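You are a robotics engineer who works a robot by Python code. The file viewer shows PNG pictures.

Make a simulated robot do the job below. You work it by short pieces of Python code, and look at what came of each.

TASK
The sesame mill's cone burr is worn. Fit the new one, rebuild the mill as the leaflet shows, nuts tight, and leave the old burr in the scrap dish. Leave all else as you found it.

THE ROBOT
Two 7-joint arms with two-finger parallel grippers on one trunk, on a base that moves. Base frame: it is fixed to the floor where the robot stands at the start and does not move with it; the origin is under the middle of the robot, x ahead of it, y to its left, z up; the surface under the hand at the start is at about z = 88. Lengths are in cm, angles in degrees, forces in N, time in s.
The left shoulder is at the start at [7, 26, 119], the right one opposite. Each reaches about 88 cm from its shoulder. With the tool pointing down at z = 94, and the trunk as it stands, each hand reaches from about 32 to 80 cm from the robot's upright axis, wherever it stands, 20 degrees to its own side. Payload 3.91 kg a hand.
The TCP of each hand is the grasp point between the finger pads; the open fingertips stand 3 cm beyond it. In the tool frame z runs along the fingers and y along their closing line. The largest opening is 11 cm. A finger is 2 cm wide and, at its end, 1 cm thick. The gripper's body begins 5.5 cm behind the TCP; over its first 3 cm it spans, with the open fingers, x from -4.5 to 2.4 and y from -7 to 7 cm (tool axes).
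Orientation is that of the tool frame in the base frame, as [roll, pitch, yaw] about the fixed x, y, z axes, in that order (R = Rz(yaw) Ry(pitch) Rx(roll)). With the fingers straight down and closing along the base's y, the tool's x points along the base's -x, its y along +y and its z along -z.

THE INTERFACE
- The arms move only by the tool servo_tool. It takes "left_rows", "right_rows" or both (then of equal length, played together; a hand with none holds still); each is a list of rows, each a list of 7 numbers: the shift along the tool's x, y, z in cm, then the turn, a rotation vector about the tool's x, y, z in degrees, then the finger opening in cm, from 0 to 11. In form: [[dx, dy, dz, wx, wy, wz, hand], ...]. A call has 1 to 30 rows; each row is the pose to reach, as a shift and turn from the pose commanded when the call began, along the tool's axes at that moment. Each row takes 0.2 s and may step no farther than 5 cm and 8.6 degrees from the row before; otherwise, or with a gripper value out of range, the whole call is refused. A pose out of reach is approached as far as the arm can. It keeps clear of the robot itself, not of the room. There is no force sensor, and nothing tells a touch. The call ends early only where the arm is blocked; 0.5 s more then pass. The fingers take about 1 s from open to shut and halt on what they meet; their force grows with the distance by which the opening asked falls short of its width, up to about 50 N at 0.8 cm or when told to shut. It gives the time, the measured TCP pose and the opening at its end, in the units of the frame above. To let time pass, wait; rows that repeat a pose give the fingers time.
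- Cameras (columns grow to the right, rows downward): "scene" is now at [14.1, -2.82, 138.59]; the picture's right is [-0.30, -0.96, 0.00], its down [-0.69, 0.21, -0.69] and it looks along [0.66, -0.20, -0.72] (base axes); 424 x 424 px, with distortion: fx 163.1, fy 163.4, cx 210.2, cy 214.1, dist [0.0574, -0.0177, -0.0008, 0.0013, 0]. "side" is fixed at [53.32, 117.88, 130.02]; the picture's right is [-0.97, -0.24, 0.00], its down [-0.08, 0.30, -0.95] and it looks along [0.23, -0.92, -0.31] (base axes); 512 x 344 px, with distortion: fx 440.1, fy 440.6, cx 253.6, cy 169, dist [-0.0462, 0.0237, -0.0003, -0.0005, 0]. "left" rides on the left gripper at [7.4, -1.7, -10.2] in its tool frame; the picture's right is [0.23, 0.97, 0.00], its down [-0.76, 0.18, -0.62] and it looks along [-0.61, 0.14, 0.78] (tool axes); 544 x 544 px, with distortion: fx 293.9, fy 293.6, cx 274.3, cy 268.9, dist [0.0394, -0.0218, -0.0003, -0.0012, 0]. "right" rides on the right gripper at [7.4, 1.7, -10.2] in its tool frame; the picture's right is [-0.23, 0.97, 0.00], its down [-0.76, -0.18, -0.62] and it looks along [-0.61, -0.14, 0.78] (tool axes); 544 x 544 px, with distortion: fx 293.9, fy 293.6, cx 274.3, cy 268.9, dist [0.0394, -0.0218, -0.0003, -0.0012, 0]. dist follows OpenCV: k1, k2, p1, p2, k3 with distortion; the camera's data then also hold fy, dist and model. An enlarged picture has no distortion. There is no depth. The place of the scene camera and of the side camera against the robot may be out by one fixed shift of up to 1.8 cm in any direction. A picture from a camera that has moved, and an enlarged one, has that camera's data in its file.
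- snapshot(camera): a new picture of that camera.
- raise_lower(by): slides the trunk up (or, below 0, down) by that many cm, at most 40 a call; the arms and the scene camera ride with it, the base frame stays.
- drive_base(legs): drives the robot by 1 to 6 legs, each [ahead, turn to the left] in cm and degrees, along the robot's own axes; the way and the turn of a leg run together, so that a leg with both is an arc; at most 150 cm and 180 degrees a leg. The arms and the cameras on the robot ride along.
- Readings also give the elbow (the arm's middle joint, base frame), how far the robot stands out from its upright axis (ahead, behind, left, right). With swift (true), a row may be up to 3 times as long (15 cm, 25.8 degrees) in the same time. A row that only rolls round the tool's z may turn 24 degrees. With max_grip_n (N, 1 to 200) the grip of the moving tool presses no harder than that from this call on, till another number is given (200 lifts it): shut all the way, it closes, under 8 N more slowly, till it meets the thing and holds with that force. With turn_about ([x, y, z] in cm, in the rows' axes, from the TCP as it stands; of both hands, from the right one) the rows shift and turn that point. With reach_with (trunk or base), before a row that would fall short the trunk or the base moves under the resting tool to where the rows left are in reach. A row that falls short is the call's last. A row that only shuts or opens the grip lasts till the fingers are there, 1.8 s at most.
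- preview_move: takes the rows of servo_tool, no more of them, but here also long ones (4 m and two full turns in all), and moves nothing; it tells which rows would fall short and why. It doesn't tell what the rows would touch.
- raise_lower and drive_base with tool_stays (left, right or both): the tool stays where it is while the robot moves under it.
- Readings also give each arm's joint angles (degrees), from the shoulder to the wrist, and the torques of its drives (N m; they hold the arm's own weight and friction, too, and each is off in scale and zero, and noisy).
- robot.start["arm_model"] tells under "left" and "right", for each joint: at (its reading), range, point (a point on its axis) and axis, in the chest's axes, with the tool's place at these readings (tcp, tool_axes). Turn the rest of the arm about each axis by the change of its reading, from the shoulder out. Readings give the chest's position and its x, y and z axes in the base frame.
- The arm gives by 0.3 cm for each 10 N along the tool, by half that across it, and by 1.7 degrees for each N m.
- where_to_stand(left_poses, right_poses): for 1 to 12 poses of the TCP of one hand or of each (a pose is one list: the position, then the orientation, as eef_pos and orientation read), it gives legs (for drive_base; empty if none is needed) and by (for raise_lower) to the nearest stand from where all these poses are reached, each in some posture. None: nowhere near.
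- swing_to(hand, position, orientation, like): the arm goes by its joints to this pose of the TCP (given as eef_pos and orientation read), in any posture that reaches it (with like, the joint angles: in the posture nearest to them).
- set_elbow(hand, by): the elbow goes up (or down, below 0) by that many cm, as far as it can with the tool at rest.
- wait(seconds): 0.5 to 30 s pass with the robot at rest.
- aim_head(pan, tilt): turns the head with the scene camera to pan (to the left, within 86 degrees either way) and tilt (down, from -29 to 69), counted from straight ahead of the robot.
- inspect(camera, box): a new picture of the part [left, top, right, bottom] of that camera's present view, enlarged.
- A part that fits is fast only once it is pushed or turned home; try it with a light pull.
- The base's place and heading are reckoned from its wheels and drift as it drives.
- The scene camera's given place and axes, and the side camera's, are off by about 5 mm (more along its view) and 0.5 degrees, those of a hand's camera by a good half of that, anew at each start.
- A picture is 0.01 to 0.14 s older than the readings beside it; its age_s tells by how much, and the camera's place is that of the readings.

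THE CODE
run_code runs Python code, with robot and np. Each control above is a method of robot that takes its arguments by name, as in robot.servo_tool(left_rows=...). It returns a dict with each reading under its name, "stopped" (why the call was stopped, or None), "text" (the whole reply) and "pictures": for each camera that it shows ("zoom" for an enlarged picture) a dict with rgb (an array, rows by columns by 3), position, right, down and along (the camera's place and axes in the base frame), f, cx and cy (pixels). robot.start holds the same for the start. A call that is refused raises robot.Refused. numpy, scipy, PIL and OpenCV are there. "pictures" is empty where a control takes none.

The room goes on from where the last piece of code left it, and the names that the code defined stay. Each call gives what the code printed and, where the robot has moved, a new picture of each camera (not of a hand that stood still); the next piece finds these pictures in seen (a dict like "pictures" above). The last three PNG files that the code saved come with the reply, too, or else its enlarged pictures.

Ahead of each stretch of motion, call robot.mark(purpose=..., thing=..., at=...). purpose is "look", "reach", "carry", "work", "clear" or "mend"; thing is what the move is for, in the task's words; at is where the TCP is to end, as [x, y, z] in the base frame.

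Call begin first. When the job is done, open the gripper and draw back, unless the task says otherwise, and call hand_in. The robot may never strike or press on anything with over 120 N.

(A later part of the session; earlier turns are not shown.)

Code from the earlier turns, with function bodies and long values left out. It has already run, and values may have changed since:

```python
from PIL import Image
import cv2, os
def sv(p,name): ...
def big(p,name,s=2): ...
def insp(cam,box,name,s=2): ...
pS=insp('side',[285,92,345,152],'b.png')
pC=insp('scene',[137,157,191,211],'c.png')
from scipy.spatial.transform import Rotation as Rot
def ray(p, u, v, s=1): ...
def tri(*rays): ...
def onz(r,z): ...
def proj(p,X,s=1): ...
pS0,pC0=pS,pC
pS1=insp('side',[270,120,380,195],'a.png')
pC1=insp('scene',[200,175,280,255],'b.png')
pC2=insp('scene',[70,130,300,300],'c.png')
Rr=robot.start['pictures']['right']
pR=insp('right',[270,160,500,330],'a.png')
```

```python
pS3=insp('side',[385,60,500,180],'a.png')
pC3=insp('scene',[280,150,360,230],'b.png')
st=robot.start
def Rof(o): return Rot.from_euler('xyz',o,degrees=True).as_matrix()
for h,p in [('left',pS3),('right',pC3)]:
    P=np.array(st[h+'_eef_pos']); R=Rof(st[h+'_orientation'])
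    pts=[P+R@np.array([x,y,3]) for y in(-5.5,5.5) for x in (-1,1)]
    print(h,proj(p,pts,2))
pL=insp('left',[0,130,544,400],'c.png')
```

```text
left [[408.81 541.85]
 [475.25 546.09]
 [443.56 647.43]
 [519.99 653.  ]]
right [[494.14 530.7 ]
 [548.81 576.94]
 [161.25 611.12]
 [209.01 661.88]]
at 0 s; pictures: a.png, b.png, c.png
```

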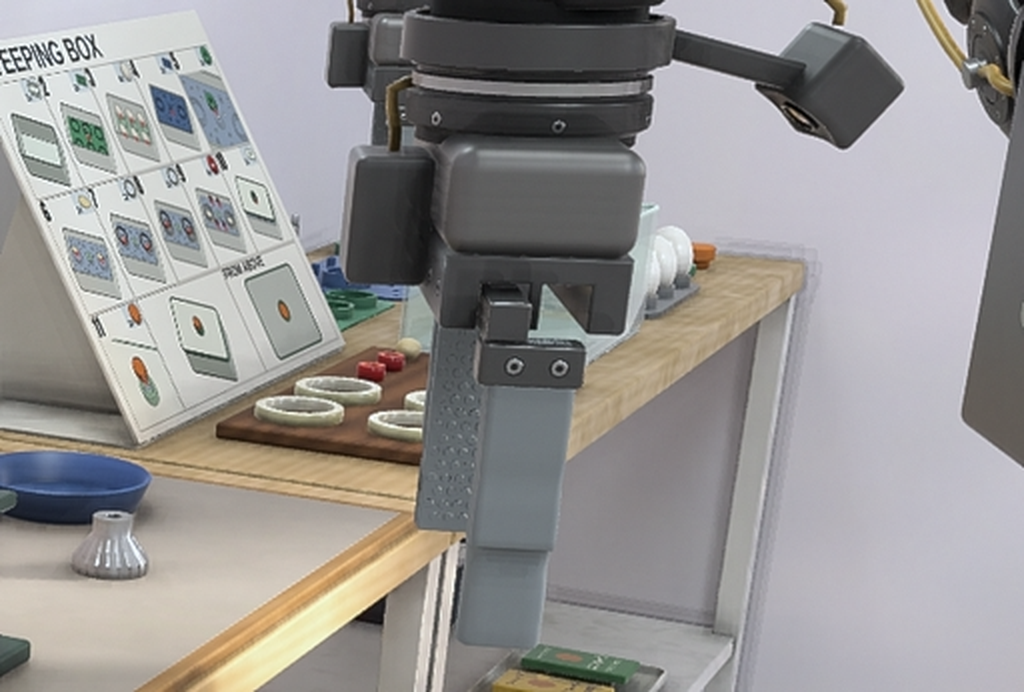

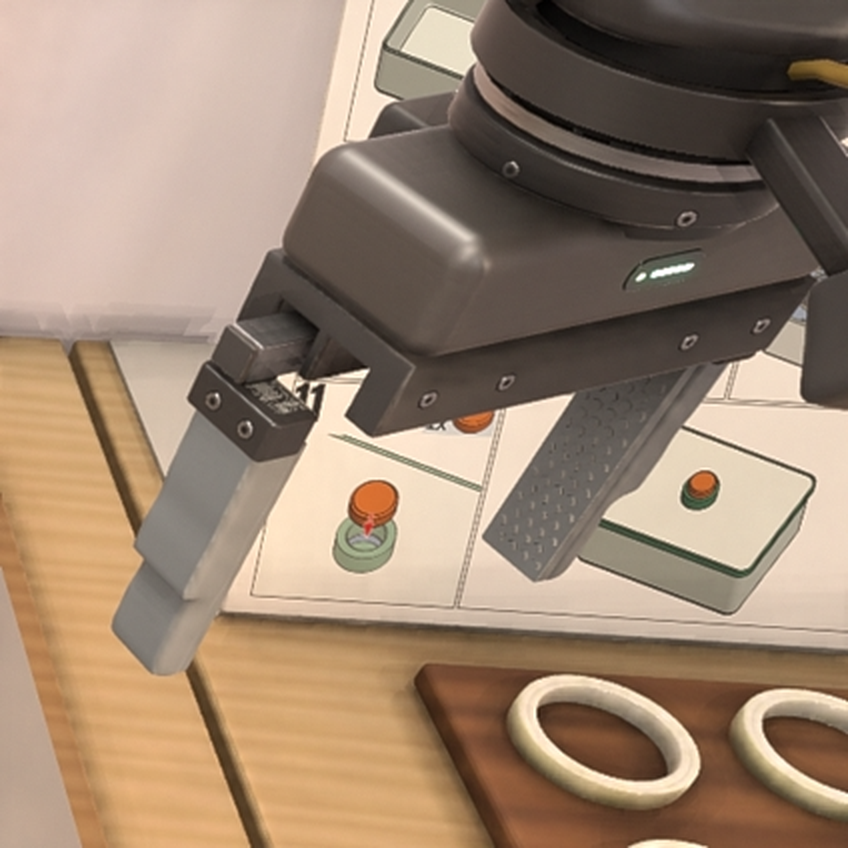

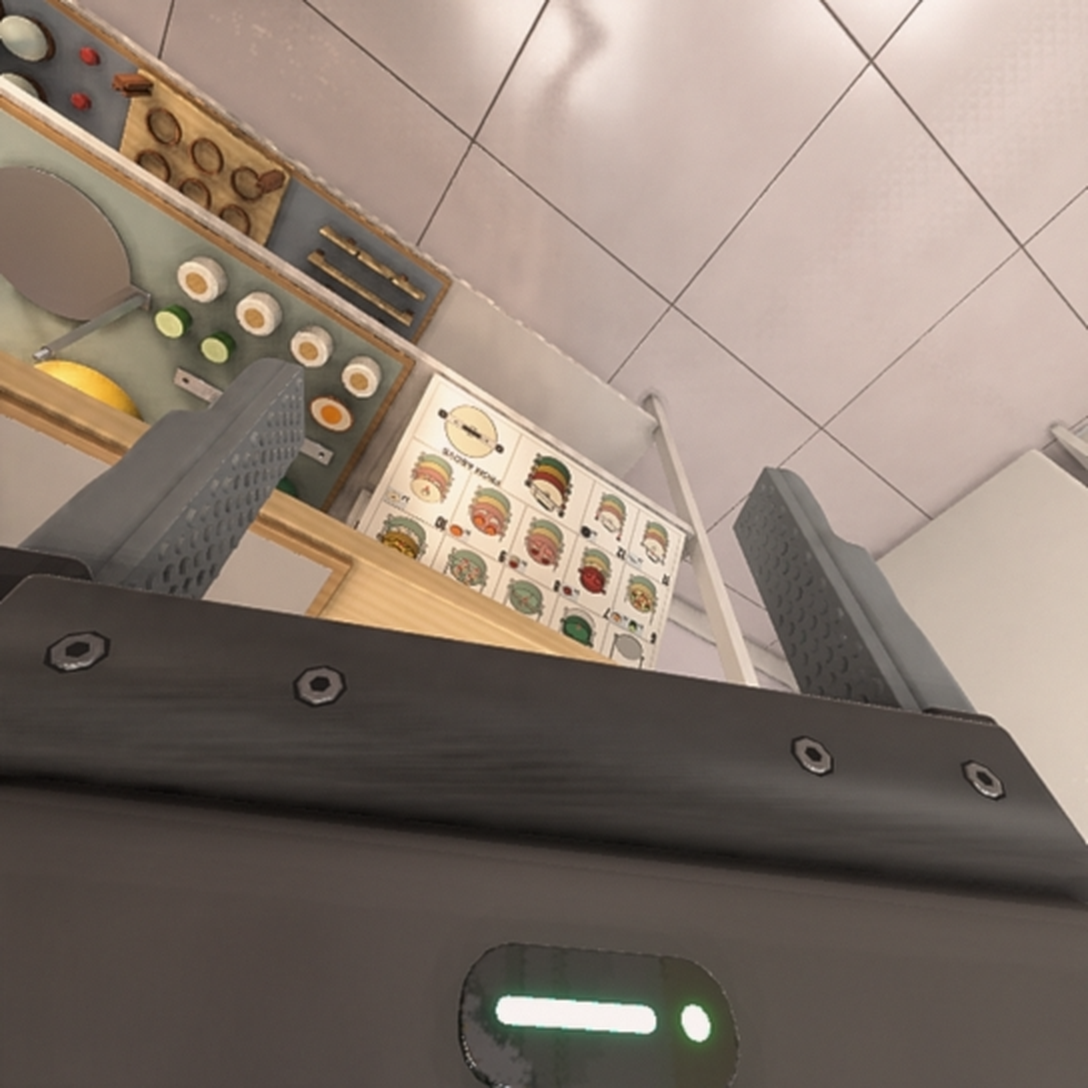

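```python
from scipy.optimize import least_squares
AM=robot.start['arm_model']
def fk(h,q,chest=np.zeros(3),Rc=np.eye(3),full=False):
    m=AM[h]; R=np.eye(3); t=np.zeros(3); pts=[]; axs=[]
    for i in range(7):
        a=np.array(m['axis'][i]); a=a/np.linalg.norm(a); p=np.array(m['point'][i])
        pts.append(chest+Rc@(R@p+t)); axs.append(Rc@R@a)
        Ri=Rot.from_rotvec(a*np.radians(q[i]-m['at'][i])).as_matrix()
        t=R@(p-Ri@p)+t; R=R@Ri
    P=chest+Rc@(R@np.array(m['tcp'])+t); Rt=Rc@R@np.array(m['tool_axes']).T
    return (P,Rt,np.array(pts),np.array(axs)) if full else (P,Rt)
def ik(h,P,R,q0,chest,Rc=np.eye(3)):
    rg=np.array(AM[h]['range']); q0=np.array(q0,float)
    def f(q):
        p,r=fk(h,q,chest,Rc)
        return np.r_[p-P,np.degrees(Rot.from_matrix(r@R.T).as_rotvec())*0.3,(q-q0)[:6]*0.002]
    s=least_squares(f,np.clip(q0,rg[:,0]+1,rg[:,1]-1),bounds=(rg[:,0],rg[:,1]))
    return s.x,np.linalg.norm(s.fun[:6])
def Rz(a): return Rot.from_euler('z',a,degrees=True).as_matrix()
def Ry(a): return Rot.from_euler('y',a,degrees=True).as_matrix()
def Rx(a): return Rot.from_euler('x',a,degrees=True).as_matrix()
R0=np.diag([-1.,1,-1])
def RT(yaw,tilt=0): return Rz(yaw)@R0@Ry(tilt)   # yaw 0: camera toward -x ; tilt>0: fingers lean to tool +x
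B=-22.2
for ch in [(12,0,119),(12,0,129),(12,0,137),(15,4,129)]:
    print('chest',ch)
    for n,P,R in [('black',(66.6,-.6,112.3),RT(0)),('Lnut',(68.7,4.4,108.7),RT(0)),('high',(66.6,-.6,119),RT(B+90)),('table',(70,-20,92),RT(B+90)),('table2',(52,-12,92),RT(B+90)),('tilt camlow',(66.6,-.6,101),RT(B,-45)),('tilt camtop',(66.6,-.6,101),RT(B+180,35)),('tilt camtop hi',(66.6,-.6,116),RT(B+180,35)),('burr',(53.3,-22.3,93),RT(B+180,35))]:
        q0=np.array(AM['right']['at']); 
        if 'camtop' in n or n=='burr': q0[6]=-20
        if n in('high','table','table2'): q0[6]=60
        q,e=ik('right',np.array(P),R,q0,np.array(ch,float))
        print('  ',n,q.round(0),round(e,2),R[:,2])
st=robot.start
for h,p in [('right',pR),('left',pL)]:
    P=np.array(st[h+'_eef_pos']); R=Rof(st[h+'_orientation'])
    print(h,proj(p,[P+R@np.array([x,y,3]) for y in(-5.5,5.5) for x in (-1,1)],2))
    print('cam in tool',R.T@(p['position']-P),R.T@p['right'],R.T@p['down'],R.T@p['along'])
```

```text
chest (12, 0, 119)
   black [-66. 147.  85. 110. -55.  17. 172.] 13.03 [ 0.  0. -1.]
   Lnut [-66. 147.  76. 112. -42.  11. 172.] 16.61 [ 0.  0. -1.]
   high [-61. 147.  88. 109. -57.  21. 113.] 13.31 [ 0.  0. -1.]
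   table [-66. 147.  49. 105. -44.   9.  93.] 6.21 [ 0.  0. -1.]
   table2 [-66. 147.  56. 133. -45.  -1. 117.] 6.92 [ 0.  0. -1.]
   tilt camlow [-66. 147.  62. 127. -34. -32. 172.] 16.33 [ 0.65 -0.27 -0.71]
   tilt camtop [-66. 147.  67. 125. -43. -19.   8.] 15.41 [ 0.53 -0.22 -0.82]
   tilt camtop hi [-64. 147.  90. 121. -63.  -9.  13.] 14.42 [ 0.53 -0.22 -0.82]
   burr [-66. 147.  53. 144. -64. -31.  33.] 5.71 [ 0.53 -0.22 -0.82]
chest (12, 0, 129)
   black [-66. 147.  69. 114. -42.   9. 172.] 13.63 [ 0.  0. -1.]
   Lnut [-66. 147.  63. 115. -31.   5. 172.] 18.12 [ 0.  0. -1.]
   high [-66. 147.  80. 113. -51.  14. 111.] 12.91 [ 0.  0. -1.]
   table [-66. 147.  33. 108. -24.   2.  92.] 10.83 [ 0.  0. -1.]
   table2 [-66. 147.  35. 132. -25.  -8. 104.] 11.49 [ 0.  0. -1.]
   tilt camlow [-66. 147.  49. 127. -23. -31. 172.] 18.95 [ 0.65 -0.27 -0.71]
   tilt camtop [-66. 147.  52. 125. -28. -23.   2.] 18.16 [ 0.53 -0.22 -0.82]
   tilt camtop hi [-66. 147.  76. 124. -51. -16.  11.] 14.7 [ 0.53 -0.22 -0.82]
   burr [-66. 147.  24. 139. -23. -44.   3.] 8.74 [ 0.53 -0.22 -0.82]
chest (12, 0, 137)
   black [-66. 147.  57. 117. -32.   3. 172.] 15.47 [ 0.  0. -1.]
   Lnut [-66. 147.  54. 118. -24.   1. 172.] 20.67 [ 0.  0. -1.]
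   high [-66. 147.  68. 116. -41.   8. 109.] 13.76 [ 0.  0. -1.]
   table [-66. 147.  25. 110. -15.  -1.  90.] 16.21 [ 0.  0. -1.]
   table2 [-66. 147.  25. 130. -15.  -9.  97.] 16.8 [ 0.  0. -1.]
   tilt camlow [-66. 147.  41. 126. -18. -28. 172.] 22.47 [ 0.65 -0.27 -0.71]
   tilt camtop [-66. 147.  43. 125. -20. -22.  -3.] 21.71 [ 0.53 -0.22 -0.82]
   tilt camtop hi [-66. 147.  63. 125. -39. -21.   6.] 16.04 [ 0.53 -0.22 -0.82]
   burr [-66. 147.  15. 134. -12. -35.  -5.] 13.56 [ 0.53 -0.22 -0.82]
chest (15, 4, 129)
   black [-66. 147.  71. 116. -49.  12. 172.] 10.61 [ 0.  0. -1.]
   Lnut [-66. 147.  64. 117. -36.   6. 172.] 14.76 [ 0.  0. -1.]
   high [-66. 147.  83. 115. -60.  16. 112.] 9.97 [ 0.  0. -1.]
   table [-66. 147.  30. 109. -26.   2.  91.] 7.96 [ 0.  0. -1.]
   table2 [-66. 147.  32. 135. -26. -11. 104.] 9.11 [ 0.  0. -1.]
   tilt camlow [-66. 147.  46. 131. -24. -36. 172.] 16.29 [ 0.65 -0.27 -0.71]
   tilt camtop [-66. 147.  51. 128. -33. -25.   5.] 15.3 [ 0.53 -0.22 -0.82]
   tilt camtop hi [-66. 147.  80. 128. -61. -15.  18.] 12.2 [ 0.53 -0.22 -0.82]
   burr [-66. 147.  16. 142. -18. -51.   0.] 7.14 [ 0.53 -0.22 -0.82]
right [[-437.28  613.96]
 [-516.12  469.31]
 [ 530.83  423.43]
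 [ 529.52  245.43]]
cam in tool [  7.37   1.9  -10.13] [-0.23  0.97 -0.  ] [-0.76 -0.18 -0.62] [-0.61 -0.14  0.78]
left [[331.78 447.97]
 [332.48 373.06]
 [737.47 527.82]
 [770.05 466.75]]
cam in tool [  7.37  -1.88 -10.42] [ 0.23  0.97 -0.  ] [-0.76  0.18 -0.62] [-0.61  0.14  0.78]
at 0 s; pictures: none, as the robot has not moved
```

```python
def eul(R): return Rot.from_matrix(R).as_euler('xyz',degrees=True)
rng=np.random.default_rng(0)
def ikall(h,P,R,chest,n=12,Rc=np.eye(3)):
    rg=np.array(AM[h]['range']); out=[]
    for i in range(n):
        q,e=ik(h,np.array(P,float),R,rng.uniform(rg[:,0],rg[:,1]),np.array(chest,float),Rc)
        if e<0.1: out.append(q)
    return out
print(fk('right',AM['right']['at']))
for ch in [(12,0,119),(12,0,135)]:
    print(ch)
    for q in ikall('right',(66.6,-.6,112.3),RT(B+180),ch):
        print(q.round(0), fk('right',q,np.array(ch,float),full=True)[2][3])
poses=[list(P)+list(eul(R)) for P,R in [((66.6,-.6,112.3),RT(B+180)),((68.7,4.4,108.7),RT(B+180)),((66.6,-.6,119),RT(B+90)),((70,-20,92),RT(B+90)),((52,-12,92),RT(B+90)),((66.6,-.6,101),RT(B+180,35)),((53.3,-22.3,93),RT(B+180,35))]]
print(robot.where_to_stand(right_poses=[[float(x) for x in p] for p in poses]))
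```

```text
(array([ 38.55, -41.14, -10.5 ]), array([[-1.,  0.,  0.],
       [ 0.,  1., -0.],
       [-0., -0., -1.]]))
(12, 0, 119)
[ 121.   -5. -106.   70.  -84.   36.    4.] [ 51.45 -19.97 137.76]
[ 121.   -5. -106.   70.  -84.   36.    4.] [ 51.45 -19.97 137.76]
(12, 0, 135)
[ 124.  -14. -147.   87.  -24.   36.   38.] [ 50.57 -15.03 153.  ]
{'stopped': None, 'text': 'legs: [[15.0, 0.0]]\nby: 10.0', 'legs': [[15.0, 0.0]], 'by': 10.0, 'pictures': {}}
at 0 s; pictures: scene, side
```

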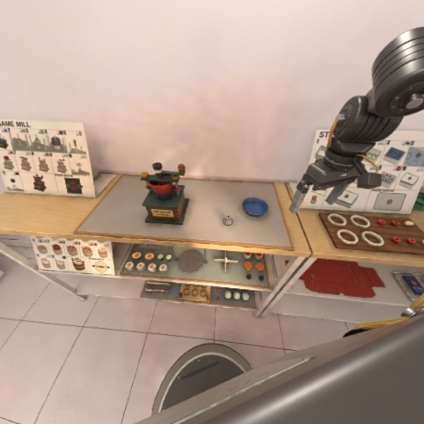

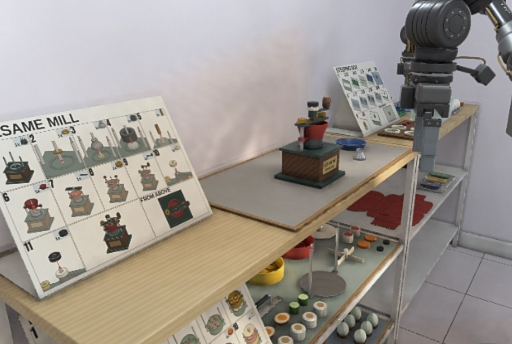

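```python
import time
def axR(a,ang):
    # batch rotation
    K=np.array([[0,-a[2],a[1]],[a[2],0,-a[0]],[-a[1],a[0],0]])
    return np.eye(3)[None]+np.sin(ang)[:,None,None]*K[None]+(1-np.cos(ang))[:,None,None]*(K@K)[None]
def fkb(h,Q):
    m=AM[h]; n=len(Q); R=np.tile(np.eye(3),(n,1,1)); t=np.zeros((n,3)); pts=[];axs=[]
    for i in range(7):
        a=np.array(m['axis'][i]); a=a/np.linalg.norm(a); p=np.array(m['point'][i])
        pts.append(R@p+t); axs.append(R@a)
        Ri=axR(a,np.radians(Q[:,i]-m['at'][i]))
        t=np.einsum('nij,nj->ni',R,p-Ri@p)+t; R=R@Ri
    return R@np.array(m['tcp'])+t, R@np.array(m['tool_axes']).T, np.stack(pts,1), np.stack(axs,1)
# sample j1..j4, solve j5,j6 for a wanted tool z
def sample(h,zdir,n=400000):
    rg=np.array(AM[h]['range']); Q=rng.uniform(rg[:,0],rg[:,1],(n,7)); Q[:,4:]=0
    P,R,pts,axs=fkb(h,Q)
    z0=R[:,:,2]; a5=axs[:,4]; a6=axs[:,5]; zd=np.array(zdir)
    e=np.cross(a5,z0)
    Q[:,4]=np.degrees(np.arctan2(e@zd,z0@zd))
    flip=np.abs(Q[:,4])>90
    Q[flip,4]-=180*np.sign(Q[flip,4])
    P,R,pts,axs=fkb(h,Q); z1=R[:,:,2]; e=np.cross(axs[:,5],z1)
    Q[:,5]=np.degrees(np.arctan2(e@zd,z1@zd))
    P,R,pts,axs=fkb(h,Q)
    mar=np.minimum(Q-rg[:,0],rg[:,1]-Q)[:,:6].min(1)
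    ok=(mar>0)&(R[:,:,2]@zd>0.999)
    return Q[ok],P[ok],mar[ok],pts[ok]
t0=time.time()
Q,P,mar,pts=sample('right',(0,0,-1.),900000); print(len(Q),time.time()-t0)
import matplotlib; matplotlib.use('Agg'); import matplotlib.pyplot as plt
fig,ax=plt.subplots(2,4,figsize=(18,10))
for i,br in enumerate([Q[:,1]>90,Q[:,1]<=90]):
    for j,z in enumerate([-10,-20,-30,-42]):
        s=br&(np.abs(P[:,2]-z)<2)&(P[:,0]>15); o=np.argsort(mar[s])
        sc=ax[i,j].scatter(-P[s][o,1],P[s][o,0],c=mar[s][o],s=14,vmin=0,vmax=35,cmap='jet'); ax[i,j].set_title(f'branch {i} dz {z}'); ax[i,j].set_xlim(-25,80); ax[i,j].set_ylim(15,80); ax[i,j].grid()
plt.tight_layout(); plt.savefig('a.png',dpi=80)
```

```text
422685 11.371851921081543
Traceback (most recent call last):
  File "code10", line 32, in <module>
    import matplotlib; matplotlib.use('Agg'); import matplotlib.pyplot as plt
    ^^^^^^^^^^^^^^^^^
ModuleNotFoundError: No module named 'matplotlib'
at 0 s; pictures: none, as the robot has not moved
```

```python
for i,br in enumerate([Q[:,1]>90,Q[:,1]<=90]):
    for z in [-10,-20,-30,-42]:
        print('branch',i,'dz',z,' y:',list(range(10,-61,-5)))
        s0=br&(np.abs(P[:,2]-z)<2.5)
        for x in range(70,29,-5):
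            row=[]
            for y in range(10,-61,-5):
                s=s0&(np.abs(P[:,0]-x)<2)&(np.abs(P[:,1]-y)<2)
                row.append('%3d'%mar[s].max() if s.any() else '  .')
            print('   x',x,' '.join(row))
```

```text
branch 0 dz -10  y: [10, 5, 0, -5, -10, -15, -20, -25, -30, -35, -40, -45, -50, -55, -60]
   x 70   .   .   .   .   .   .   .   .   .   .   .   .   .   .   .
   x 65   .   .   .   .   .   .   .   .   .   .   .   .   .   .   .
   x 60   .   .   .   .   .   .   .   .   .   .   1   2   1   4   0
   x 55   .   .   .   .   .   .   .   .   .   4   5   6   5   9   7
   x 50   .   .   .   .   .   .   .   .   5   6  11  12  11  11  14
   x 45   .   .   .   .   .   .   .   4   9   9  14  15  10  14  16
   x 40   .   .   .   .   .   .   1   6  11  13  13  18  18  18  17
   x 35   .   .   .   .   .   .   1   4   3   6  11  15  15  16  19
   x 30   .   .   .   .   .   .   .   .   .   0   4   9  14  18  18
branch 0 dz -20  y: [10, 5, 0, -5, -10, -15, -20, -25, -30, -35, -40, -45, -50, -55, -60]
   x 70   .   .   .   .   .   .   .   .   .   .   .   .   .   .   .
   x 65   .   .   .   .   .   .   .   .   .   .   .   .   .   .   .
   x 60   .   .   .   .   .   .   .   .   .   0   0   4   2   5   4
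   x 55   .   .   .   .   .   .   .   .   0   5   6  11  11  11  11
   x 50   .   .   .   .   .   .   .   0   3  10  11  16  18  18  16
   x 45   .   .   .   .   .   .   .   0   6  14  14  20  18  23  19
   x 40   .   .   .   .   .   .   .   5   9  13  17  21  23  24  25
   x 35   .   .   .   .   .   .   .   1   3   6  11  15  22  24  26
   x 30   .   .   .   .   .   .   .   .   .   .   1   6  15  21  28
branch 0 dz -30  y: [10, 5, 0, -5, -10, -15, -20, -25, -30, -35, -40, -45, -50, -55, -60]
   x 70   .   .   .   .   .   .   .   .   .   .   .   .   .   .   .
   x 65   .   .   .   .   .   .   .   .   .   .   .   .   .   .   .
   x 60   .   .   .   .   .   .   .   .   .   .   .   1   .   .   .
   x 55   .   .   .   .   .   .   .   .   .   0   3   3   6   4   3
   x 50   .   .   .   .   .   .   .   .   .   0   9   6  11  12   8
   x 45   .   .   .   .   .   .   .   .   2   5   9  12  19  21  21
   x 40   .   .   .   .   .   .   .   .   2   8  15  18  23  28  27
   x 35   .   .   .   .   .   .   .   .   1   7  13  18  23  30  32
   x 30   .   .   .   .   .   .   .   .   .   2   6  11  18  24  35
branch 0 dz -42  y: [10, 5, 0, -5, -10, -15, -20, -25, -30, -35, -40, -45, -50, -55, -60]
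   x 70   .   .   .   .   .   .   .   .   .   .   .   .   .   .   .
   x 65   .   .   .   .   .   .   .   .   .   .   .   .   .   .   .
   x 60   .   .   .   .   .   .   .   .   .   .   .   .   .   .   .
   x 55   .   .   .   .   .   .   .   .   .   .   .   .   .   .   .
   x 50   .   .   .   .   .   .   .   .   .   .   .   .   .   .   .
   x 45   .   .   .   .   .   .   .   .   .   .   .   .   .   .   .
   x 40   .   .   .   .   .   .   .   .   .   .   .   0   0   5   3
   x 35   .   .   .   .   .   .   .   .   .   .   .   1   6   7  13
   x 30   .   .   .   .   .   .   .   .   .   .   .   2  10  29  33
branch 1 dz -10  y: [10, 5, 0, -5, -10, -15, -20, -25, -30, -35, -40, -45, -50, -55, -60]
   x 70   .   .   1   5   4   2   1   7   2   2   5   8   6   8   .
   x 65   .   .   .  12   4   8  10  14  11   9  14   9  11   3   9
   x 60   .   4  14  13  20  19  15   8  13  13  14  16  17  14   9
   x 55   4  13  16  21  21  17  20  16  11  12  15  17  20  19  20
   x 50   6  13  18  23  25  22  18  17  11  10   8  17  26  28  15
   x 45   9  17  23  28  22  25  24  19  16  11   8  18  22  29  29
   x 40  10  18  24  25  24  15  15  16  17  12  12  19  23  27  24
   x 35  11  16  25  20  13  11   6   4   6   7   8  16  19  30  29
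   x 30  10  17  16  11   8   1   .   .   .   .   3   9  17  23  29
branch 1 dz -20  y: [10, 5, 0, -5, -10, -15, -20, -25, -30, -35, -40, -45, -50, -55, -60]
   x 70   .   .   3   9   7   8  10  13  13  11  11  11  12  14   .
   x 65   .   .   6  15  19  17  14  13  12  15  12  14  15  12  14
   x 60   .   7  12  18  19  17  13  18  16  12  17  20  21  19  18
   x 55   6  13  16  16  21  20  14  17  15  16  14  13  21  23  19
   x 50   9  14  23  25  16  22  19  20  11  15  11  19  25  27  26
   x 45   8  14  19  26  24  25  20  18  19  15  12  15  23  24  28
   x 40   9  15  20  22  20  16  14   9  13  15  14  20  25  29  25
   x 35   7  13  20  17  11   8   2   2   2   5  11  14  22  24  29
   x 30   2  12  16  10   3   .   .   .   .   .   1   7  13  22  31
branch 1 dz -30  y: [10, 5, 0, -5, -10, -15, -20, -25, -30, -35, -40, -45, -50, -55, -60]
   x 70   .   .   0  10  13  15  16  16  14  15  18  17  19  18   .
   x 65   .   .   5  15  16  18  19  17  18  18  19  17  16  13  19
   x 60   .   4  13  17  18  22  21  13  18  18  19  21  21  18  17
   x 55   4  13  17  20  24  23  22  15  21  14  19  20  19  18  16
   x 50   7  13  20  20  22  24  22  22  21  17  20  18  23  25  21
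   x 45   6  11  20  22  17  22  22  21  20  19  15  18  22  21  26
   x 40   7  14  17  26  22  18  18  16  15  18  16  17  26  28  24
   x 35   5   9  16  20  15  11   8   6   5  10  12  19  24  27  27
   x 30   2   8  14  12   8   3   .   .   .   1   5  12  19  25  31
branch 1 dz -42  y: [10, 5, 0, -5, -10, -15, -20, -25, -30, -35, -40, -45, -50, -55, -60]
   x 70   .   .   .   4   7  14  13  19  22  24  18  22  12   .   .
   x 65   .   3   7  11  20  22  19  22  23  22  24  23  26  22   .
   x 60   .   7  14  21  23  23  23  23  22  22  25  26  24  20  24
   x 55   2   9  18  22  24  24  23  24  25  24  24  23  26  23  24
   x 50   5  11  17  21  25  23  21  22  24  22  25  26  27  24  27
   x 45   6  11  16  20  24  24  23  25  24  26  23  24  23  27  29
   x 40   5  11  18  23  22  23  20  22  20  21  26  27  26  24  26
   x 35   2  10  15  22  20  20  17  18  20  23  25  27  27  29  30
   x 30   1   7  11  19  16  10  13  11  14  12  18  22  26  31  28
at 0 s; pictures: none, as the robot has not moved
```

```python
for tgt in [(51.6,-0.6,-17),(51,-5,-17),(52,-20,-37)]:
    s=(np.linalg.norm(P-np.array(tgt),axis=1)<2.2)
    o=np.argsort(Q[s][:,2]); print(tgt)
    for q,m,pt in list(zip(Q[s][o],mar[s][o],pts[s][o]))[::max(1,s.sum()//14)]: print('  ',q[:6].round(0),round(m),pt[3].round(0))
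sc=robot.start['pictures']['scene']
for z in (10,20,25,30): print(z,[onz(ray(sc,*uv),z)[:2] for uv in [(205,343),(160,385),(248,362)]])
print([onz(ray(sc,*uv),0) for uv in [(257,316),(83,298)]])
```

```text
(51.6, -0.6, -17)
   [ 136.  -16. -146.   95.  -17.   39.] 1 [ 34. -14.  24.]
   [ 119.   -5. -118.   89.  -60.   30.] 18 [ 40. -20.  17.]
   [ 114.   -0. -108.   90.  -72.   24.] 12 [ 42. -23.  14.]
   [ 114.    2. -106.   93.  -73.   23.] 11 [ 42. -24.  15.]
   [ 111.   -0. -105.   85.  -77.   22.] 7 [ 43. -23.  13.]
(51, -5, -17)
   [ 131.   -8. -143.   97.  -27.   35.] 4 [ 37. -19.  23.]
   [ 123.    1. -125.   98.  -52.   28.] 22 [ 40. -24.  19.]
   [ 118.    2. -114.   96.  -64.   25.] 20 [ 41. -25.  17.]
   [ 117.    4. -113.   98.  -66.   24.] 18 [ 41. -26.  16.]
(52, -20, -37)
   [ 103.   15. -140.  100.  -42.    6.] 7 [ 44. -34.   6.]
   [ 100.   15. -138.   94.  -44.    7.] 9 [ 44. -34.   4.]
   [ 101.   18. -134.  101.  -48.    3.] 13 [ 43. -36.   5.]
   [  96.   20. -126.   97.  -56.    2.] 21 [ 43. -36.   2.]
   [  97.   25. -124.  102.  -58.   -0.] 23 [ 42. -39.   2.]
   [  96.   23. -124.   94.  -58.    3.] 23 [ 43. -38.   2.]
   [  94.   24. -119.   99.  -62.   -0.] 22 [ 43. -39.   1.]
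   [  92.   27. -114.   98.  -67.   -1.] 17 [ 42. -41.   0.]
   [  85.   24. -105.   88.  -73.   -4.] 11 [ 43. -39.  -4.]
10 [array([28.1 , -3.74]), array([18.67, 23.99]), array([ 12.87, -25.05])]
20 [array([27.01, -3.67]), array([18.32, 21.91]), array([ 12.97, -23.32])]
25 [array([26.47, -3.63]), array([18.14, 20.87]), array([ 13.02, -22.46])]
30 [array([25.92, -3.6 ]), array([17.96, 19.82]), array([ 13.07, -21.59])]
[array([ 32.73, -44.08,   0.  ]), array([83.98, 78.35,  0.  ])]
at 0 s; pictures: none, as the robot has not moved
```

```python
def ikm(h,P,R,q0,chest,Rc=np.eye(3)):
    # IK that keeps away from limits (j1..j6)
    rg=np.array(AM[h]['range']); q0=np.array(q0,float)
    def f(q):
        p,r=fk(h,q,chest,Rc); m=np.minimum(q-rg[:,0],rg[:,1]-q)[:6]
        return np.r_[(p-P)*5,np.degrees(Rot.from_matrix(r@R.T).as_rotvec())*2,0.3*np.exp(-m/12)]
    lo=rg[:,0].copy(); hi=rg[:,1].copy(); lo[6]=-400; hi[6]=400
    s=least_squares(f,q0,bounds=(lo,hi),max_nfev=60)
    q=s.x; return q,np.linalg.norm(s.fun[:6])/5,np.minimum(q-rg[:,0],rg[:,1]-q)[:6].min()
qB=np.array([110,5,-118,92,-60,25,0.])
av=Rz(B)@np.array([1.,0,0]); lv=Rz(B)@np.array([0,1.,0])
def AL(a,l,z): return a*av+l*lv+np.array([0,0,z])
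tests=[('black',(66.6,-.6,112.3),RT(B+180)),('Lnut',(68.7,4.4,108.7),RT(B+180)),('high',(66.6,-.6,119),RT(B+180)),('tab far',AL(76,5,92),RT(B+180)),('tab near',AL(52,8,92),RT(B+180)),
 ('tilt',(65,0,101.5),RT(B+180,-40)),('tilt hi',(65,0,115),RT(B+180,-40)),('burr',(52,-22,93.5),RT(B+180,-40)),('dish',(55,-35,95),RT(B+180,-40))]
print(RT(B+180,-40))
for ch,hd in [((14,0,129),0),((14,0,129),12),((15,8,129),0),((23,22,129),-22)]:
    print(ch,hd)
    for n,Pp,R in tests:
        q,e,m=ikm('right',np.array(Pp),R,qB,np.array(ch,float),Rz(hd)); print('   ',n,q.round(0),round(e,2),round(m))
```

```text
[[ 0.71 -0.38 -0.6 ]
 [-0.29 -0.93  0.24]
 [-0.64  0.   -0.77]]
(14, 0, 129) 0
    black [ 120.   -4. -120.   87.  -59.   31.   24.] 0.0 19
    Lnut [ 113.  -12. -120.   72.  -63.   31.   18.] 0.0 11
    high [ 128.   -4. -121.   85.  -59.   41.   22.] 0.0 19
    tab far [  94.   23. -122.   81.  -60.    8.   -9.] 0.0 24
    tab near [  95.   11. -123.  124.  -60.  -13.   40.] 0.0 20
    tilt [  98.   -6. -129.   58.  -57.   67.    3.] 0.0 17
    tilt hi [ 114.   -4. -129.   65.  -52.   78.   12.] 0.0 18
    burr [  91.   33. -122.  101.  -59.   35.   -1.] 0.0 25
    dish [  97.   40. -132.   89.  -69.   43.  -26.] 0.0 15
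(14, 0, 129) 12
    black [ 122.   12. -122.  103.  -59.   26.   33.] 0.0 25
    Lnut [ 116.    4. -122.   91.  -59.   25.   30.] 0.0 25
    high [ 131.   11. -123.  101.  -59.   35.   31.] 0.0 24
    tab far [  95.   42. -122.   95.  -61.    1.   -4.] 0.0 23
    tab near [  94.   23. -126.  135.  -62.  -21.   50.] 0.0 9
    tilt [  98.   16. -120.   79.  -55.   52.   13.] 0.0 27
    tilt hi [ 114.   17. -121.   84.  -55.   64.   19.] 0.0 26
    burr [  90.   52. -121.  113.  -60.   28.    2.] 0.0 24
    dish [  99.   61. -131.  100.  -71.   36.  -23.] 0.0 13
(15, 8, 129) 0
    black [ 122.    8. -122.  100.  -58.   27.   23.] 0.0 25
    Lnut [ 116.   -0. -121.   89.  -59.   26.   21.] 0.0 23
    high [ 130.    7. -122.   97.  -59.   36.   21.] 0.0 25
    tab far [  94.   33. -122.   83.  -61.    7.  -17.] 0.0 23
    tab near [  94.   25. -124.  131.  -62.  -18.   32.] 0.0 13
    tilt [  99.    6. -126.   70.  -60.   60.   -1.] 0.0 21
    tilt hi [ 115.    6. -128.   76.  -59.   73.    4.] 0.0 19
    burr [  93.   41. -126.  101.  -64.   36.  -12.] 0.0 20
    dish [  98.   44. -137.   82.  -75.   45.  -41.] 0.0 9
(23, 22, 129) -22
    black [ 123.    3. -119.  102.  -57.   27.    8.] 0.0 26
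    Lnut [ 117.   -4. -117.   94.  -59.   24.    9.] 0.0 19
    high [ 131.    3. -119.  100.  -57.   36.    7.] 0.0 26
    tab far [  92.   18. -123.   64.  -61.   15.  -40.] 0.0 23
    tab near [  95.   28. -124.  126.  -61.  -14.    3.] 0.0 18
    tilt [ 102.   -9. -135.   66.  -65.   67.  -21.] 0.0 12
    tilt hi [ 119.   -9. -137.   73.  -61.   81.  -18.] 0.0 10
    burr [  95.   23. -136.   82.  -72.   44.  -40.] 0.0 11
    dish [  92.   20. -147.   52.  -84.   53.  -74.] 1.9 0
at 0 s; pictures: none, as the robot has not moved
```

```python
tests=[('ring',(65,0,101.5),RT(B+180,40)),('ring hi',(65,0,115),RT(B+180,40)),('ring tab',AL(72,5,93),RT(B+180,40)),('ring tab2',AL(72,5,93),RT(B+200,40)),('burr mill',(65,-1,102),RT(B+210,35)),('burr',(52,-22,93.5),RT(B+210,35)),('burr2',(52,-22,93.5),RT(B+180,35)),('dish',(55,-35,95),RT(B+180,35))]
qB2=np.array([90,5,-100,110,-60,-10,0.])
for ch,hd in [((14,0,129),0),((14,0,135),0),((11,0,131),0),((14,0,131),6),((14,0,131),12)]:
    print(ch,hd)
    for n,Pp,R in tests:
        q,e,m=ikm('right',np.array(Pp),R,qB2,np.array(ch,float),Rz(hd)); print('   ',n,q.round(0),round(e,2),round(m))
```

```text
(14, 0, 129) 0
    ring [ 108.  -22. -126.  100.  -78.  -15.   54.] 0.0 1
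    ring hi [ 130.  -18. -119.  106.  -72.    1.   50.] 0.0 5
    ring tab [  95.   13. -133.  111.  -71.  -44.   35.] 0.0 13
    ring tab2 [  86.   33. -116.  116.  -57.  -55.  -13.] 0.0 27
    burr mill [ 108.   -5. -122.  113.  -64.  -29.   20.] 0.0 18
    burr [  93.    7. -147.  144.  -77.  -70.   47.] 0.8 0
    burr2 [  96.  -10. -147.  141.  -84.  -43.   92.] 0.95 0
    dish [  98.   30. -143.  141.  -79.  -59.   50.] 0.0 3
(14, 0, 135) 0
    ring [  98.  -22. -128.   94.  -79.  -22.   53.] 0.0 1
    ring hi [ 120.  -20. -122.  105.  -75.   -6.   53.] 0.0 3
    ring tab [  84.   16. -128.  103.  -68.  -51.   26.] 0.0 16
    ring tab2 [  74.   36. -111.  109.  -42.  -59.  -33.] 0.0 35
    burr mill [  98.   -5. -123.  108.  -65.  -37.   15.] 0.0 18
    burr [  82.   14. -143.  135.  -75.  -75.   34.] 0.01 4
    burr2 [  86.   -4. -147.  130.  -84.  -49.   82.] 1.31 0
    dish [  86.   37. -136.  131.  -74.  -65.   34.] 0.0 10
(11, 0, 131) 0
    ring [ 104.  -20. -127.   93.  -77.  -18.   46.] 0.0 3
    ring hi [ 125.  -18. -122.  100.  -73.   -2.   45.] 0.0 5
    ring tab [  90.   17. -128.  102.  -67.  -45.   22.] 0.0 17
    ring tab2 [  79.   35. -109.  107.  -50.  -53.  -28.] 0.0 34
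    burr mill [ 103.   -3. -121.  106.  -62.  -30.   10.] 0.0 20
    burr [  88.   25. -132.  137.  -68.  -66.   13.] 0.0 7
    burr2 [  93.   -5. -147.  134.  -82.  -47.   82.] 0.0 0
    dish [  94.   39. -134.  132.  -72.  -57.   28.] 0.0 12
(14, 0, 131) 6
    ring [ 107.  -19. -131.  106.  -76.  -16.   62.] 0.0 4
    ring hi [ 129.  -15. -124.  113.  -71.   -0.   58.] 0.0 8
    ring tab [  92.   19. -135.  114.  -73.  -48.   41.] 0.0 11
    ring tab2 [  80.   41. -114.  118.  -56.  -60.  -14.] 0.0 26
    burr mill [ 107.   -2. -126.  118.  -65.  -33.   27.] 0.0 19
    burr [  56.   56. -117.  144.   20.  -84.  -97.] 0.0 0
    burr2 [  92.   -2. -147.  141.  -84.  -44.   91.] 2.58 0
    dish [  93.   35. -147.  142.  -84.  -65.   58.] 0.34 0
(14, 0, 131) 12
    ring [ 109.  -15. -134.  112.  -75.  -15.   69.] 0.0 8
    ring hi [ 131.  -12. -128.  119.  -70.   -0.   64.] 0.0 11
    ring tab [  93.   23. -139.  120.  -77.  -50.   50.] 0.0 7
    ring tab2 [  80.   48. -116.  123.  -58.  -63.  -10.] 0.0 21
    burr mill [ 108.    1. -130.  124.  -67.  -35.   35.] 0.0 17
    burr [  -2.   57.  -48.  144.    1.  -82. -109.] 1.37 0
    burr2 [  91.    4. -147.  144.  -84.  -44.   92.] 3.97 0
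    dish [  91.   46. -147.  144.  -84.  -69.   55.] 1.13 0
at 0 s; pictures: none, as the robot has not moved
```

```python
def tl(P,az,th,back=2.0):
    R=RT(az+180,th); return np.array(P)-back*R[:,2],R
tests=[('black',np.array((66.6,-.6,112.3)),RT(B+180)),('Lnut',np.array((68.7,4.4,108.7)),RT(B+180)),
 ('ringF',*tl((66.6,-.6,100),B,40)),('ringR',*tl((66.6,-.6,100),B+90,25)),('burr30',*tl((66.6,-.6,101),B+35,35)),('burr90',*tl((66.6,-.6,101),B+90,30)),('nb35',*tl((53.3,-22.3,92),B+35,35)),('nb60',*tl((53.3,-22.3,92),B+60,35)),('nb90',*tl((53.3,-22.3,92),B+90,30)),('dish',*tl((56,-35.5,92),B+60,35))]
ltests=[('Lcrank',np.array((66.6,-.6,110)),RT(B+180)),('LringF',*tl((66.6,-.6,100),B,40)),('LringF hi',*tl((66.6,-.6,113),B,40))]
for ch,hd in [((13,0,131),0),((13,1,131),6),((13,1.5,131),12),((10,1.5,131),15)]:
    print(ch,hd)
    s=''
    for n,Pp,R in tests:
        q,e,m=ikm('right',Pp,R,qB2,np.array(ch,float),Rz(hd)); s+=f' {n}:{m:.0f}'+('!' if e>0.1 else '')
    for n,Pp,R in ltests:
        q,e,m=ikm('left',Pp,R,qB2,np.array(ch,float),Rz(hd)); s+=f' {n}:{m:.0f}'+('!' if e>0.1 else '')
    print(s)
```

```text
(13, 0, 131) 0
 black:19 Lnut:10 ringF:2 ringR:36 burr30:22 burr90:36 nb35:4 nb60:9 nb90:17 dish:20 Lcrank:17 LringF:26 LringF hi:26
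(13, 1, 131) 6
 black:25 Lnut:20 ringF:6 ringR:36 burr30:22 burr90:33 nb35:1 nb60:5 nb90:13 dish:18 Lcrank:8 LringF:22 LringF hi:21
(13, 1.5, 131) 12
 black:24 Lnut:24 ringF:10 ringR:29 burr30:19 burr90:27 nb35:0! nb60:3 nb90:10 dish:17 Lcrank:0! LringF:17 LringF hi:16
(10, 1.5, 131) 15
 black:23 Lnut:23 ringF:10 ringR:33 burr30:20 burr90:30 nb35:1 nb60:5 nb90:13 dish:20 Lcrank:0! LringF:16 LringF hi:14
at 0 s; pictures: none, as the robot has not moved
```

```python
LOG=[]
def show(r,h='right'):
    print('t',r['t'],'stopped',r['stopped'],'|',h,r[h+'_eef_pos'],r[h+'_orientation'],'w',r[h+'_gripper_width'])
    print('   q',r[h+'_joint angles'],'tau',r[h+'_joint torques'],'chest',r['chest position'],'base',r['robot x, y, heading'])
    LOG.append({k:v for k,v in r.items() if k not in('pictures','text')})
robot.mark(purpose='reach',thing='top nut of the sesame mill',at=[66.6,-0.6,112.5])
r=robot.raise_lower(by=12); show(r)
r=robot.drive_base(legs=[[13.5,3]]); show(r); print(r['text'])
Pn=np.array(r['right_eef_pos']); Rn=Rof(r['right_orientation'])
def row_to(Pc,Rc,P,R,w):
    return [float(x) for x in np.r_[Rc.T@(np.array(P)-Pc),np.degrees(Rot.from_matrix(Rc.T@R).as_rotvec()),w]]
pv=robot.preview_move(right_rows=[row_to(Pn,Rn,(66.6,-0.6,119),RT(28),6)])
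print(pv['text'])
```

```text
t 2.1 stopped None | right [38.62, -41.11, 120.46] [-179.9, -0.1, 179.9] w 11.01
   q [-18.8, 133.8, 19.6, 128.1, -58.4, 28.1, 151.2] tau [11.22, 11.59, 5.68, -3.28, -0.21, 0.17, 0.02] chest [0.0, 0.05, 131.05] base [-0.12, 0.08, -0.3]
t 4.1 stopped None | right [53.94, -38.43, 120.54] [180.0, 0.1, -176.9] w 11.01
   q [-18.7, 133.8, 19.6, 128.0, -58.5, 28.1, 151.2] tau [10.75, 10.5, 5.65, -2.78, -0.17, 0.02, 0.08] chest [13.23, 0.39, 130.98] base [13.05, 0.84, 3.4]
t: 4.1
left_eef_pos: [53.9, 44.64, 123.15]
left_orientation: [-179.9, -0.1, -176.8]
left_gripper_width: 10.98
left_joint angles: [-21.3, 140.0, 17.9, 116.7, -55.7, 34.4, 145.4]
left_joint torques: [12.29, 9.87, 5.03, -2.72, 0.22, -0.07, 0.02]
left_elbow: [30.91, 50.9, 157.54]
right_eef_pos: [53.94, -38.43, 120.54]
right_orientation: [180.0, 0.1, -176.9]
right_gripper_width: 11.01
right_joint angles: [-18.7, 133.8, 19.6, 128.0, -58.5, 28.1, 151.2]
right_joint torques: [10.75, 10.5, 5.65, -2.78, -0.17, 0.02, 0.08]
right_elbow: [34.47, -51.28, 155.37]
trunk travel left (down, up): [-82.0, 12.0]
robot x, y, heading: [13.05, 0.84, 3.4]
stands out: [48.4, 28.4, 57.8, 60.9]
chest position: [13.23, 0.39, 130.98]
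chest axes: [[0.9984, 0.0566, 0.0012], [-0.0566, 0.9984, 0.0002], [-0.0011, -0.0003, 1.0]]
head pan, tilt: [-17.2, 46.4]
right hand would fall short: row 1 (row 1: joint 2, 5 at its end (1 is at the shoulder); short by 19.5 cm and 12.0 degrees; another posture of the arm reaches the last pose; with reach_with the robot looks for a place from which the rows are in reach)
at 4 s; pictures: scene, right, left, side
```

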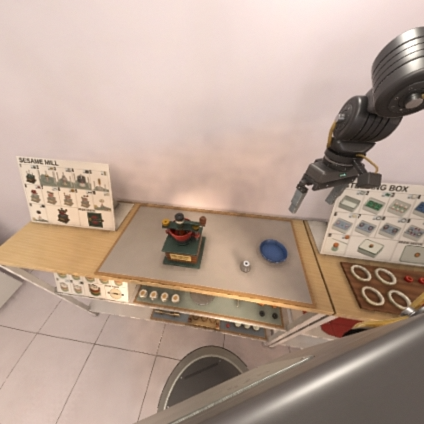

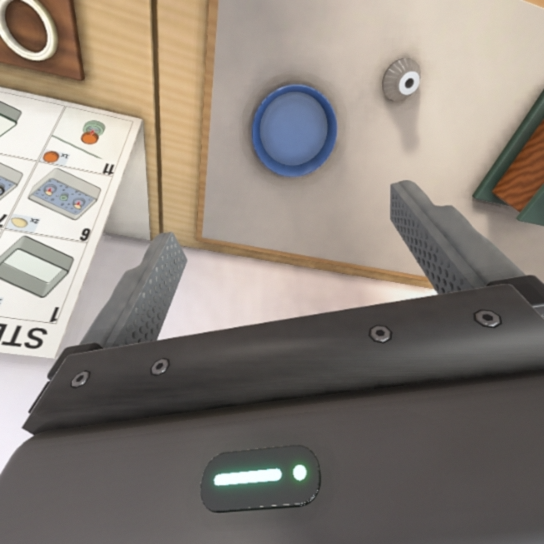

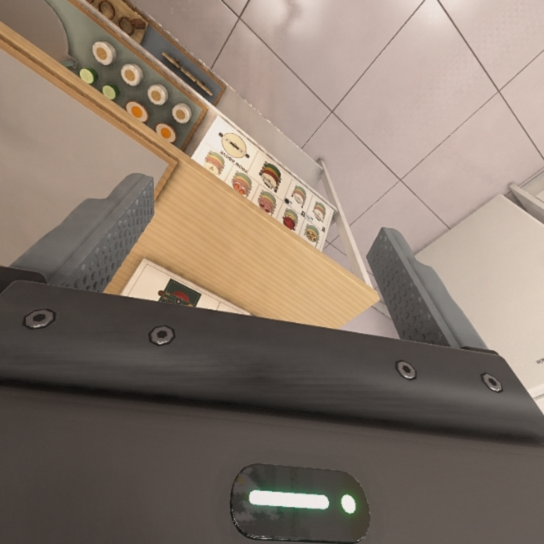

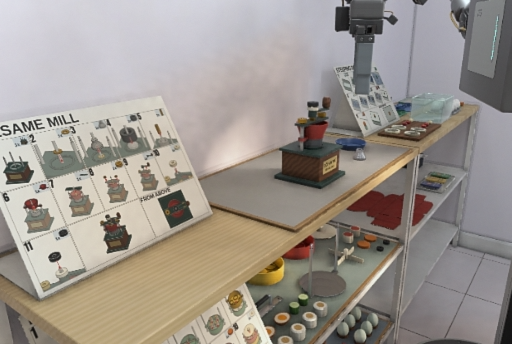

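```python
r1=r
pC4=insp('scene',[157,205,215,263],'a.png')
pRa=insp('right',[130,215,220,305],'b.png',1)
pRb=insp('right',[365,160,455,250],'c.png',1)
pRc=insp('right',[357,35,447,125],'d.png',1)
pRfull=seen['right']
im=np.hstack([pRa['rgb'],pRb['rgb'],pRc['rgb']]); Image.fromarray(im).save('e.png')
import os
for f in('b.png','c.png','d.png'): os.remove(f)
```

```text
at 4 s; pictures: a.png, e.png
```

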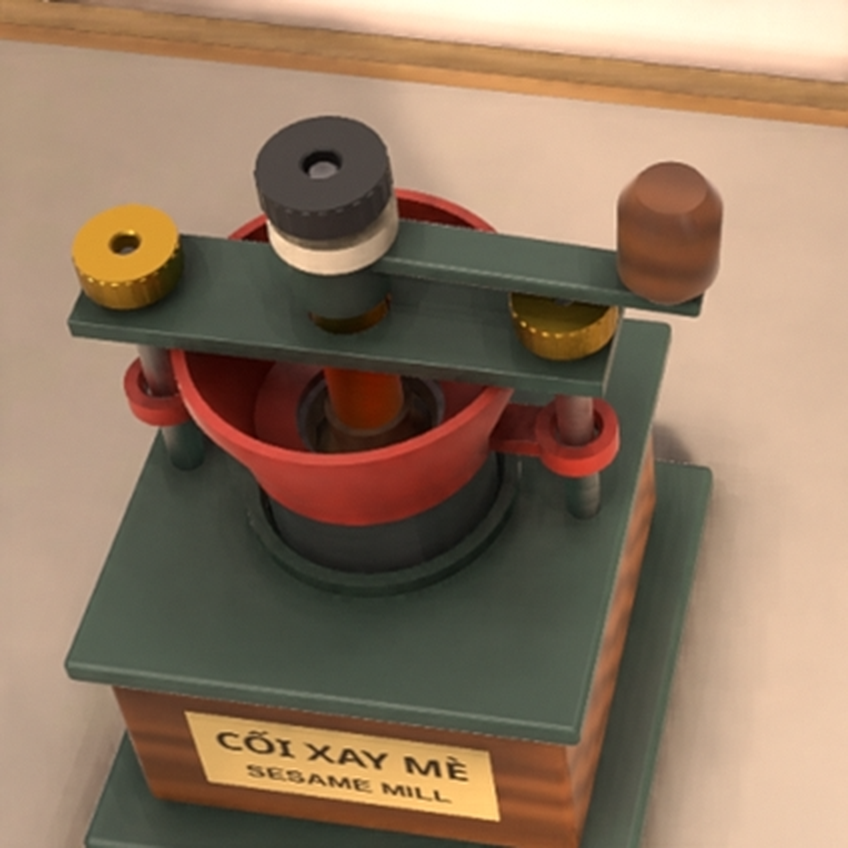

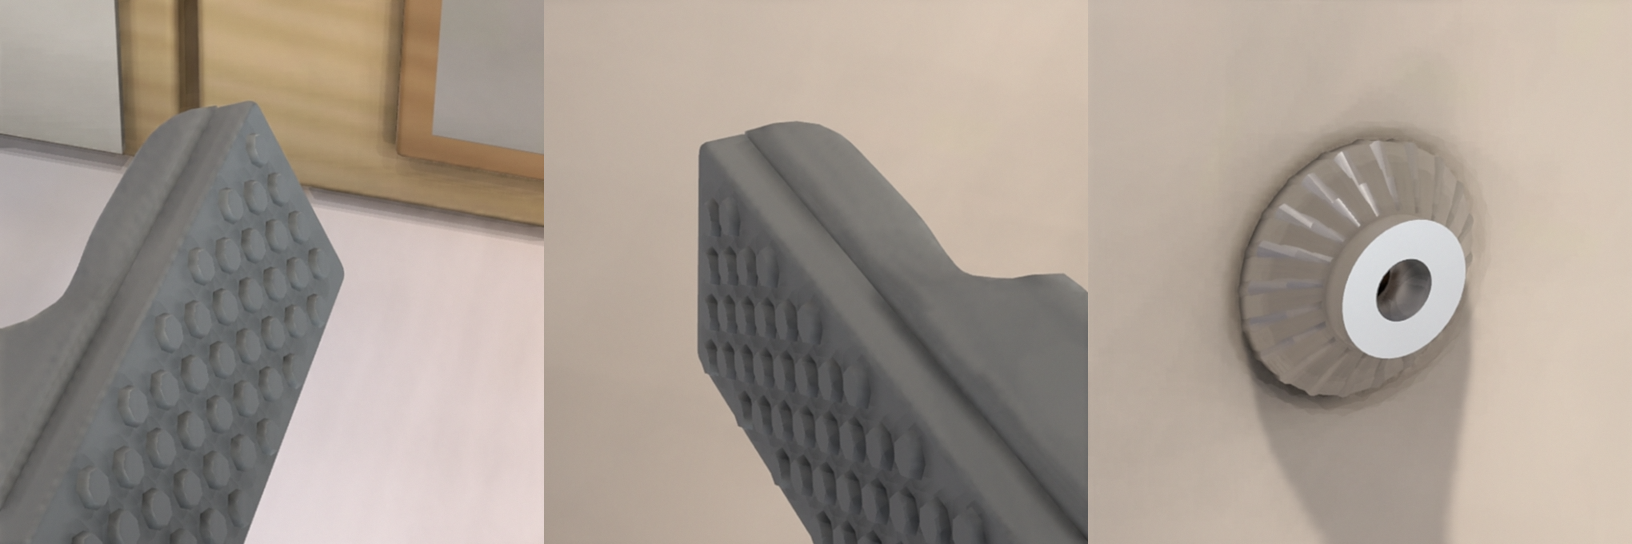

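```python
def nominal(h):
    s=1 if h=='right' else -1
    p=robot.start['pictures'][h]; R=Rof(robot.start[h+'_orientation'])
    al=np.array([-0.6066,-0.1418*s,0.7822]); al/=np.linalg.norm(al)
    ri=np.cross(al,[0,0,1.]); ri/=np.linalg.norm(ri); 
    if ri[1]<0: ri=-ri
    dn=np.cross(al,ri)
    return np.array([7.4,1.7*s,-10.2]),np.stack([ri,dn,al],1)
MOUNT={h:nominal(h) for h in('left','right')}
print(MOUNT['right'][1].T)
def cam(p,h,P=np.zeros(3),R=np.eye(3),mount=None):
    t,C=mount or MOUNT[h]; q=dict(p); q['position']=np.array(P)+R@t; A=R@C
    q['right'],q['down'],q['along']=A[:,0],A[:,1],A[:,2]; return q
obs=[(pRa,(1,-5.5,3),(253,99)),(pRa,(-1,-5.5,3),(346,272)),(pRb,(1,5.5,3),(156,143)),(pRb,(-1,5.5,3),(155,360))]
def mk(h,x):
    t,C=nominal(h); return t+x[:3],Rot.from_rotvec(np.radians(x[3:6])).as_matrix()@C
def f(x):
    res=[(proj(cam(p,'right',mount=mk('right',x)),X)[0]-uv)/4 for p,X,uv in obs]
    return np.r_[np.concatenate(res),x[:3]/0.2,x[3:]/0.25]
s=least_squares(f,np.zeros(6)); print(s.x,s.fun*4, f(np.zeros(6))*4)
MOUNT['right']=mk('right',s.x)
def chest(r): return np.array(r['chest position']),np.array(r['chest axes']).T
print('black',*tri(ray(pS0,486,116,2),ray(pC4,322,163,2)),'Lnut',*tri(ray(pS0,364,306,2),ray(pC4,125,243,2)))
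Pn=np.array(r1['right_eef_pos']); Rn=Rof(r1['right_orientation'])
print('burr',*tri(ray(cam(pRc,'right',Pn,Rn),1404-1088,290),ray(pC1,303,438,2),ray(pS1,831,268,2)))
ch,Rc=chest(r1)
qT,e,m=ikm('right',np.array((66.6,-0.6,120)),RT(30),np.r_[qB[:6],150],ch,Rc); print(qT,e,m)
q0=np.array(r1['right_joint angles'])
for u in np.linspace(0,1,9):
    Pp,Rr_=fk('right',q0+(qT-q0)*u,ch,Rc); print(round(u,2),Pp,Rr_[:,2])
```

```text
[[-0.23  0.97  0.  ]
 [-0.76 -0.18 -0.62]
 [-0.61 -0.14  0.78]]
[ 0.15 -0.19 -0.02  0.   -0.01  0.19] [-0.85 -4.74  1.05  3.1  -0.05 -2.5  -0.81  4.33  2.95 -3.89 -0.46  0.06 -0.09  3.05] [-33.75 -14.92 -29.57  -5.19 -28.13 -11.34 -27.43  -2.59   0.     0.     0.     0.     0.     0.  ]
black [ 66.53  -0.53 110.53] [0.26, 0.26] Lnut [ 68.54   4.52 106.91] [0.27, 0.27]
burr [ 53.48 -22.91  92.09] [0.45, 0.59, 0.43]
[ 127.21    0.17 -121.94   88.67  -59.08   37.97  151.59] 2.8974134189046977e-05 23.165593005802883
0.0 [ 54.08 -38.51 120.54] [ 0. -0. -1.]
0.12 [ 53.17 -44.05 119.14] [ 0.12  0.26 -0.96]
0.25 [ 54.02 -43.43 114.59] [ 0.18  0.53 -0.83]
0.38 [ 57.38 -36.62 110.71] [ 0.14  0.74 -0.65]
0.5 [ 61.06 -25.69 109.98] [-0.02  0.85 -0.52]
0.62 [ 62.69 -14.04 111.8 ] [-0.23  0.82 -0.53]
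0.75 [ 62.44  -5.   113.92] [-0.35  0.64 -0.68]
0.88 [ 63.05  -0.55 115.75] [-0.28  0.35 -0.89]
1.0 [ 66.6  -0.6 120. ] [-0.  0. -1.]
at 4 s; pictures: none, as the robot has not moved
```

```python
def handpts(P,R,w=11):
    L=[(x,s*(w/2+t),z) for x in(-1,1) for s in(-1,1) for t,z in((0,3),(1,3),(1.6,0))]+[(x,y,z) for x in(-4.5,2.4) for y in(-7,7) for z in(-5.5,-9)]+[(9,1.7,-10),(7,1.7,-8.5)]
    return P+np.array(L)@R.T
for end in [(57,-8,124),(58,-6,126),(60,-4,127)]:
    qT,e,m=ikm('right',np.array(end,float),RT(30),np.r_[qB[:6],150],ch,Rc); print(end,qT,round(e,2),round(m))
    for u in np.linspace(0,1,9):
        Pp,Rr_=fk('right',q0+(qT-q0)*u,ch,Rc); hp=handpts(Pp,Rr_)
        d=min(np.linalg.norm(hp-np.array(X),axis=1).min() for X in[(63.7,-8.2,110),(66.6,-.6,110)])
        print('  ',round(u,2),Pp,round(hp[:,2].min(),1),round(d,1))
```

```text
(57, -8, 124) [ 138.28   14.34 -117.34  116.66  -56.3    35.71  164.95] 0.0 27
   0.0 [ 54.08 -38.51 120.54] 117.5 26.5
   0.12 [ 52.18 -42.91 119.97] 115.4 30.7
   0.25 [ 52.23 -41.51 117.  ] 111.0 29.2
   0.38 [ 54.48 -35.02 115.06] 108.3 22.9
   0.5 [ 56.74 -25.58 115.87] 108.8 15.6
   0.62 [ 57.02 -16.04 118.4 ] 111.3 10.5
   0.75 [ 55.64  -9.05 120.5 ] 113.8 7.8
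   0.88 [ 55.02  -6.28 121.6 ] 116.2 8.4
   1.0 [ 57.  -8. 124.] 121.0 12.1
(58, -6, 126) [ 139.77   11.19 -117.44  111.16  -56.46   39.74  163.22] 0.0 28
   0.0 [ 54.08 -38.51 120.54] 117.5 26.5
   0.12 [ 52.4  -42.97 120.1 ] 115.4 30.8
   0.25 [ 52.72 -41.59 117.22] 111.2 29.2
   0.38 [ 55.3  -34.98 115.45] 108.6 23.0
   0.5 [ 57.82 -25.27 116.56] 109.4 15.6
   0.62 [ 58.18 -15.36 119.47] 112.4 9.5
   0.75 [ 56.77  -7.95 121.89] 115.2 7.4
   0.88 [ 56.08  -4.74 123.26] 117.8 9.0
   1.0 [ 58.  -6. 126.] 123.0 13.3
(60, -4, 127) [ 139.57    7.43 -118.71  103.99  -56.95   42.75  159.86] 0.0 27
   0.0 [ 54.08 -38.51 120.54] 117.5 26.5
   0.12 [ 52.65 -43.18 120.07] 115.3 30.9
   0.25 [ 53.25 -41.9  117.03] 110.9 29.4
   0.38 [ 56.19 -35.17 115.13] 108.2 23.0
   0.5 [ 59.09 -25.1  116.26] 109.1 15.1
   0.62 [ 59.72 -14.7  119.34] 112.2 8.1
   0.75 [ 58.45  -6.8  122.01] 115.2 6.3
   0.88 [ 57.91  -3.15 123.7 ] 118.2 8.7
   1.0 [ 60.  -4. 127.] 124.0 14.0
at 4 s; pictures: none, as the robot has not moved
```

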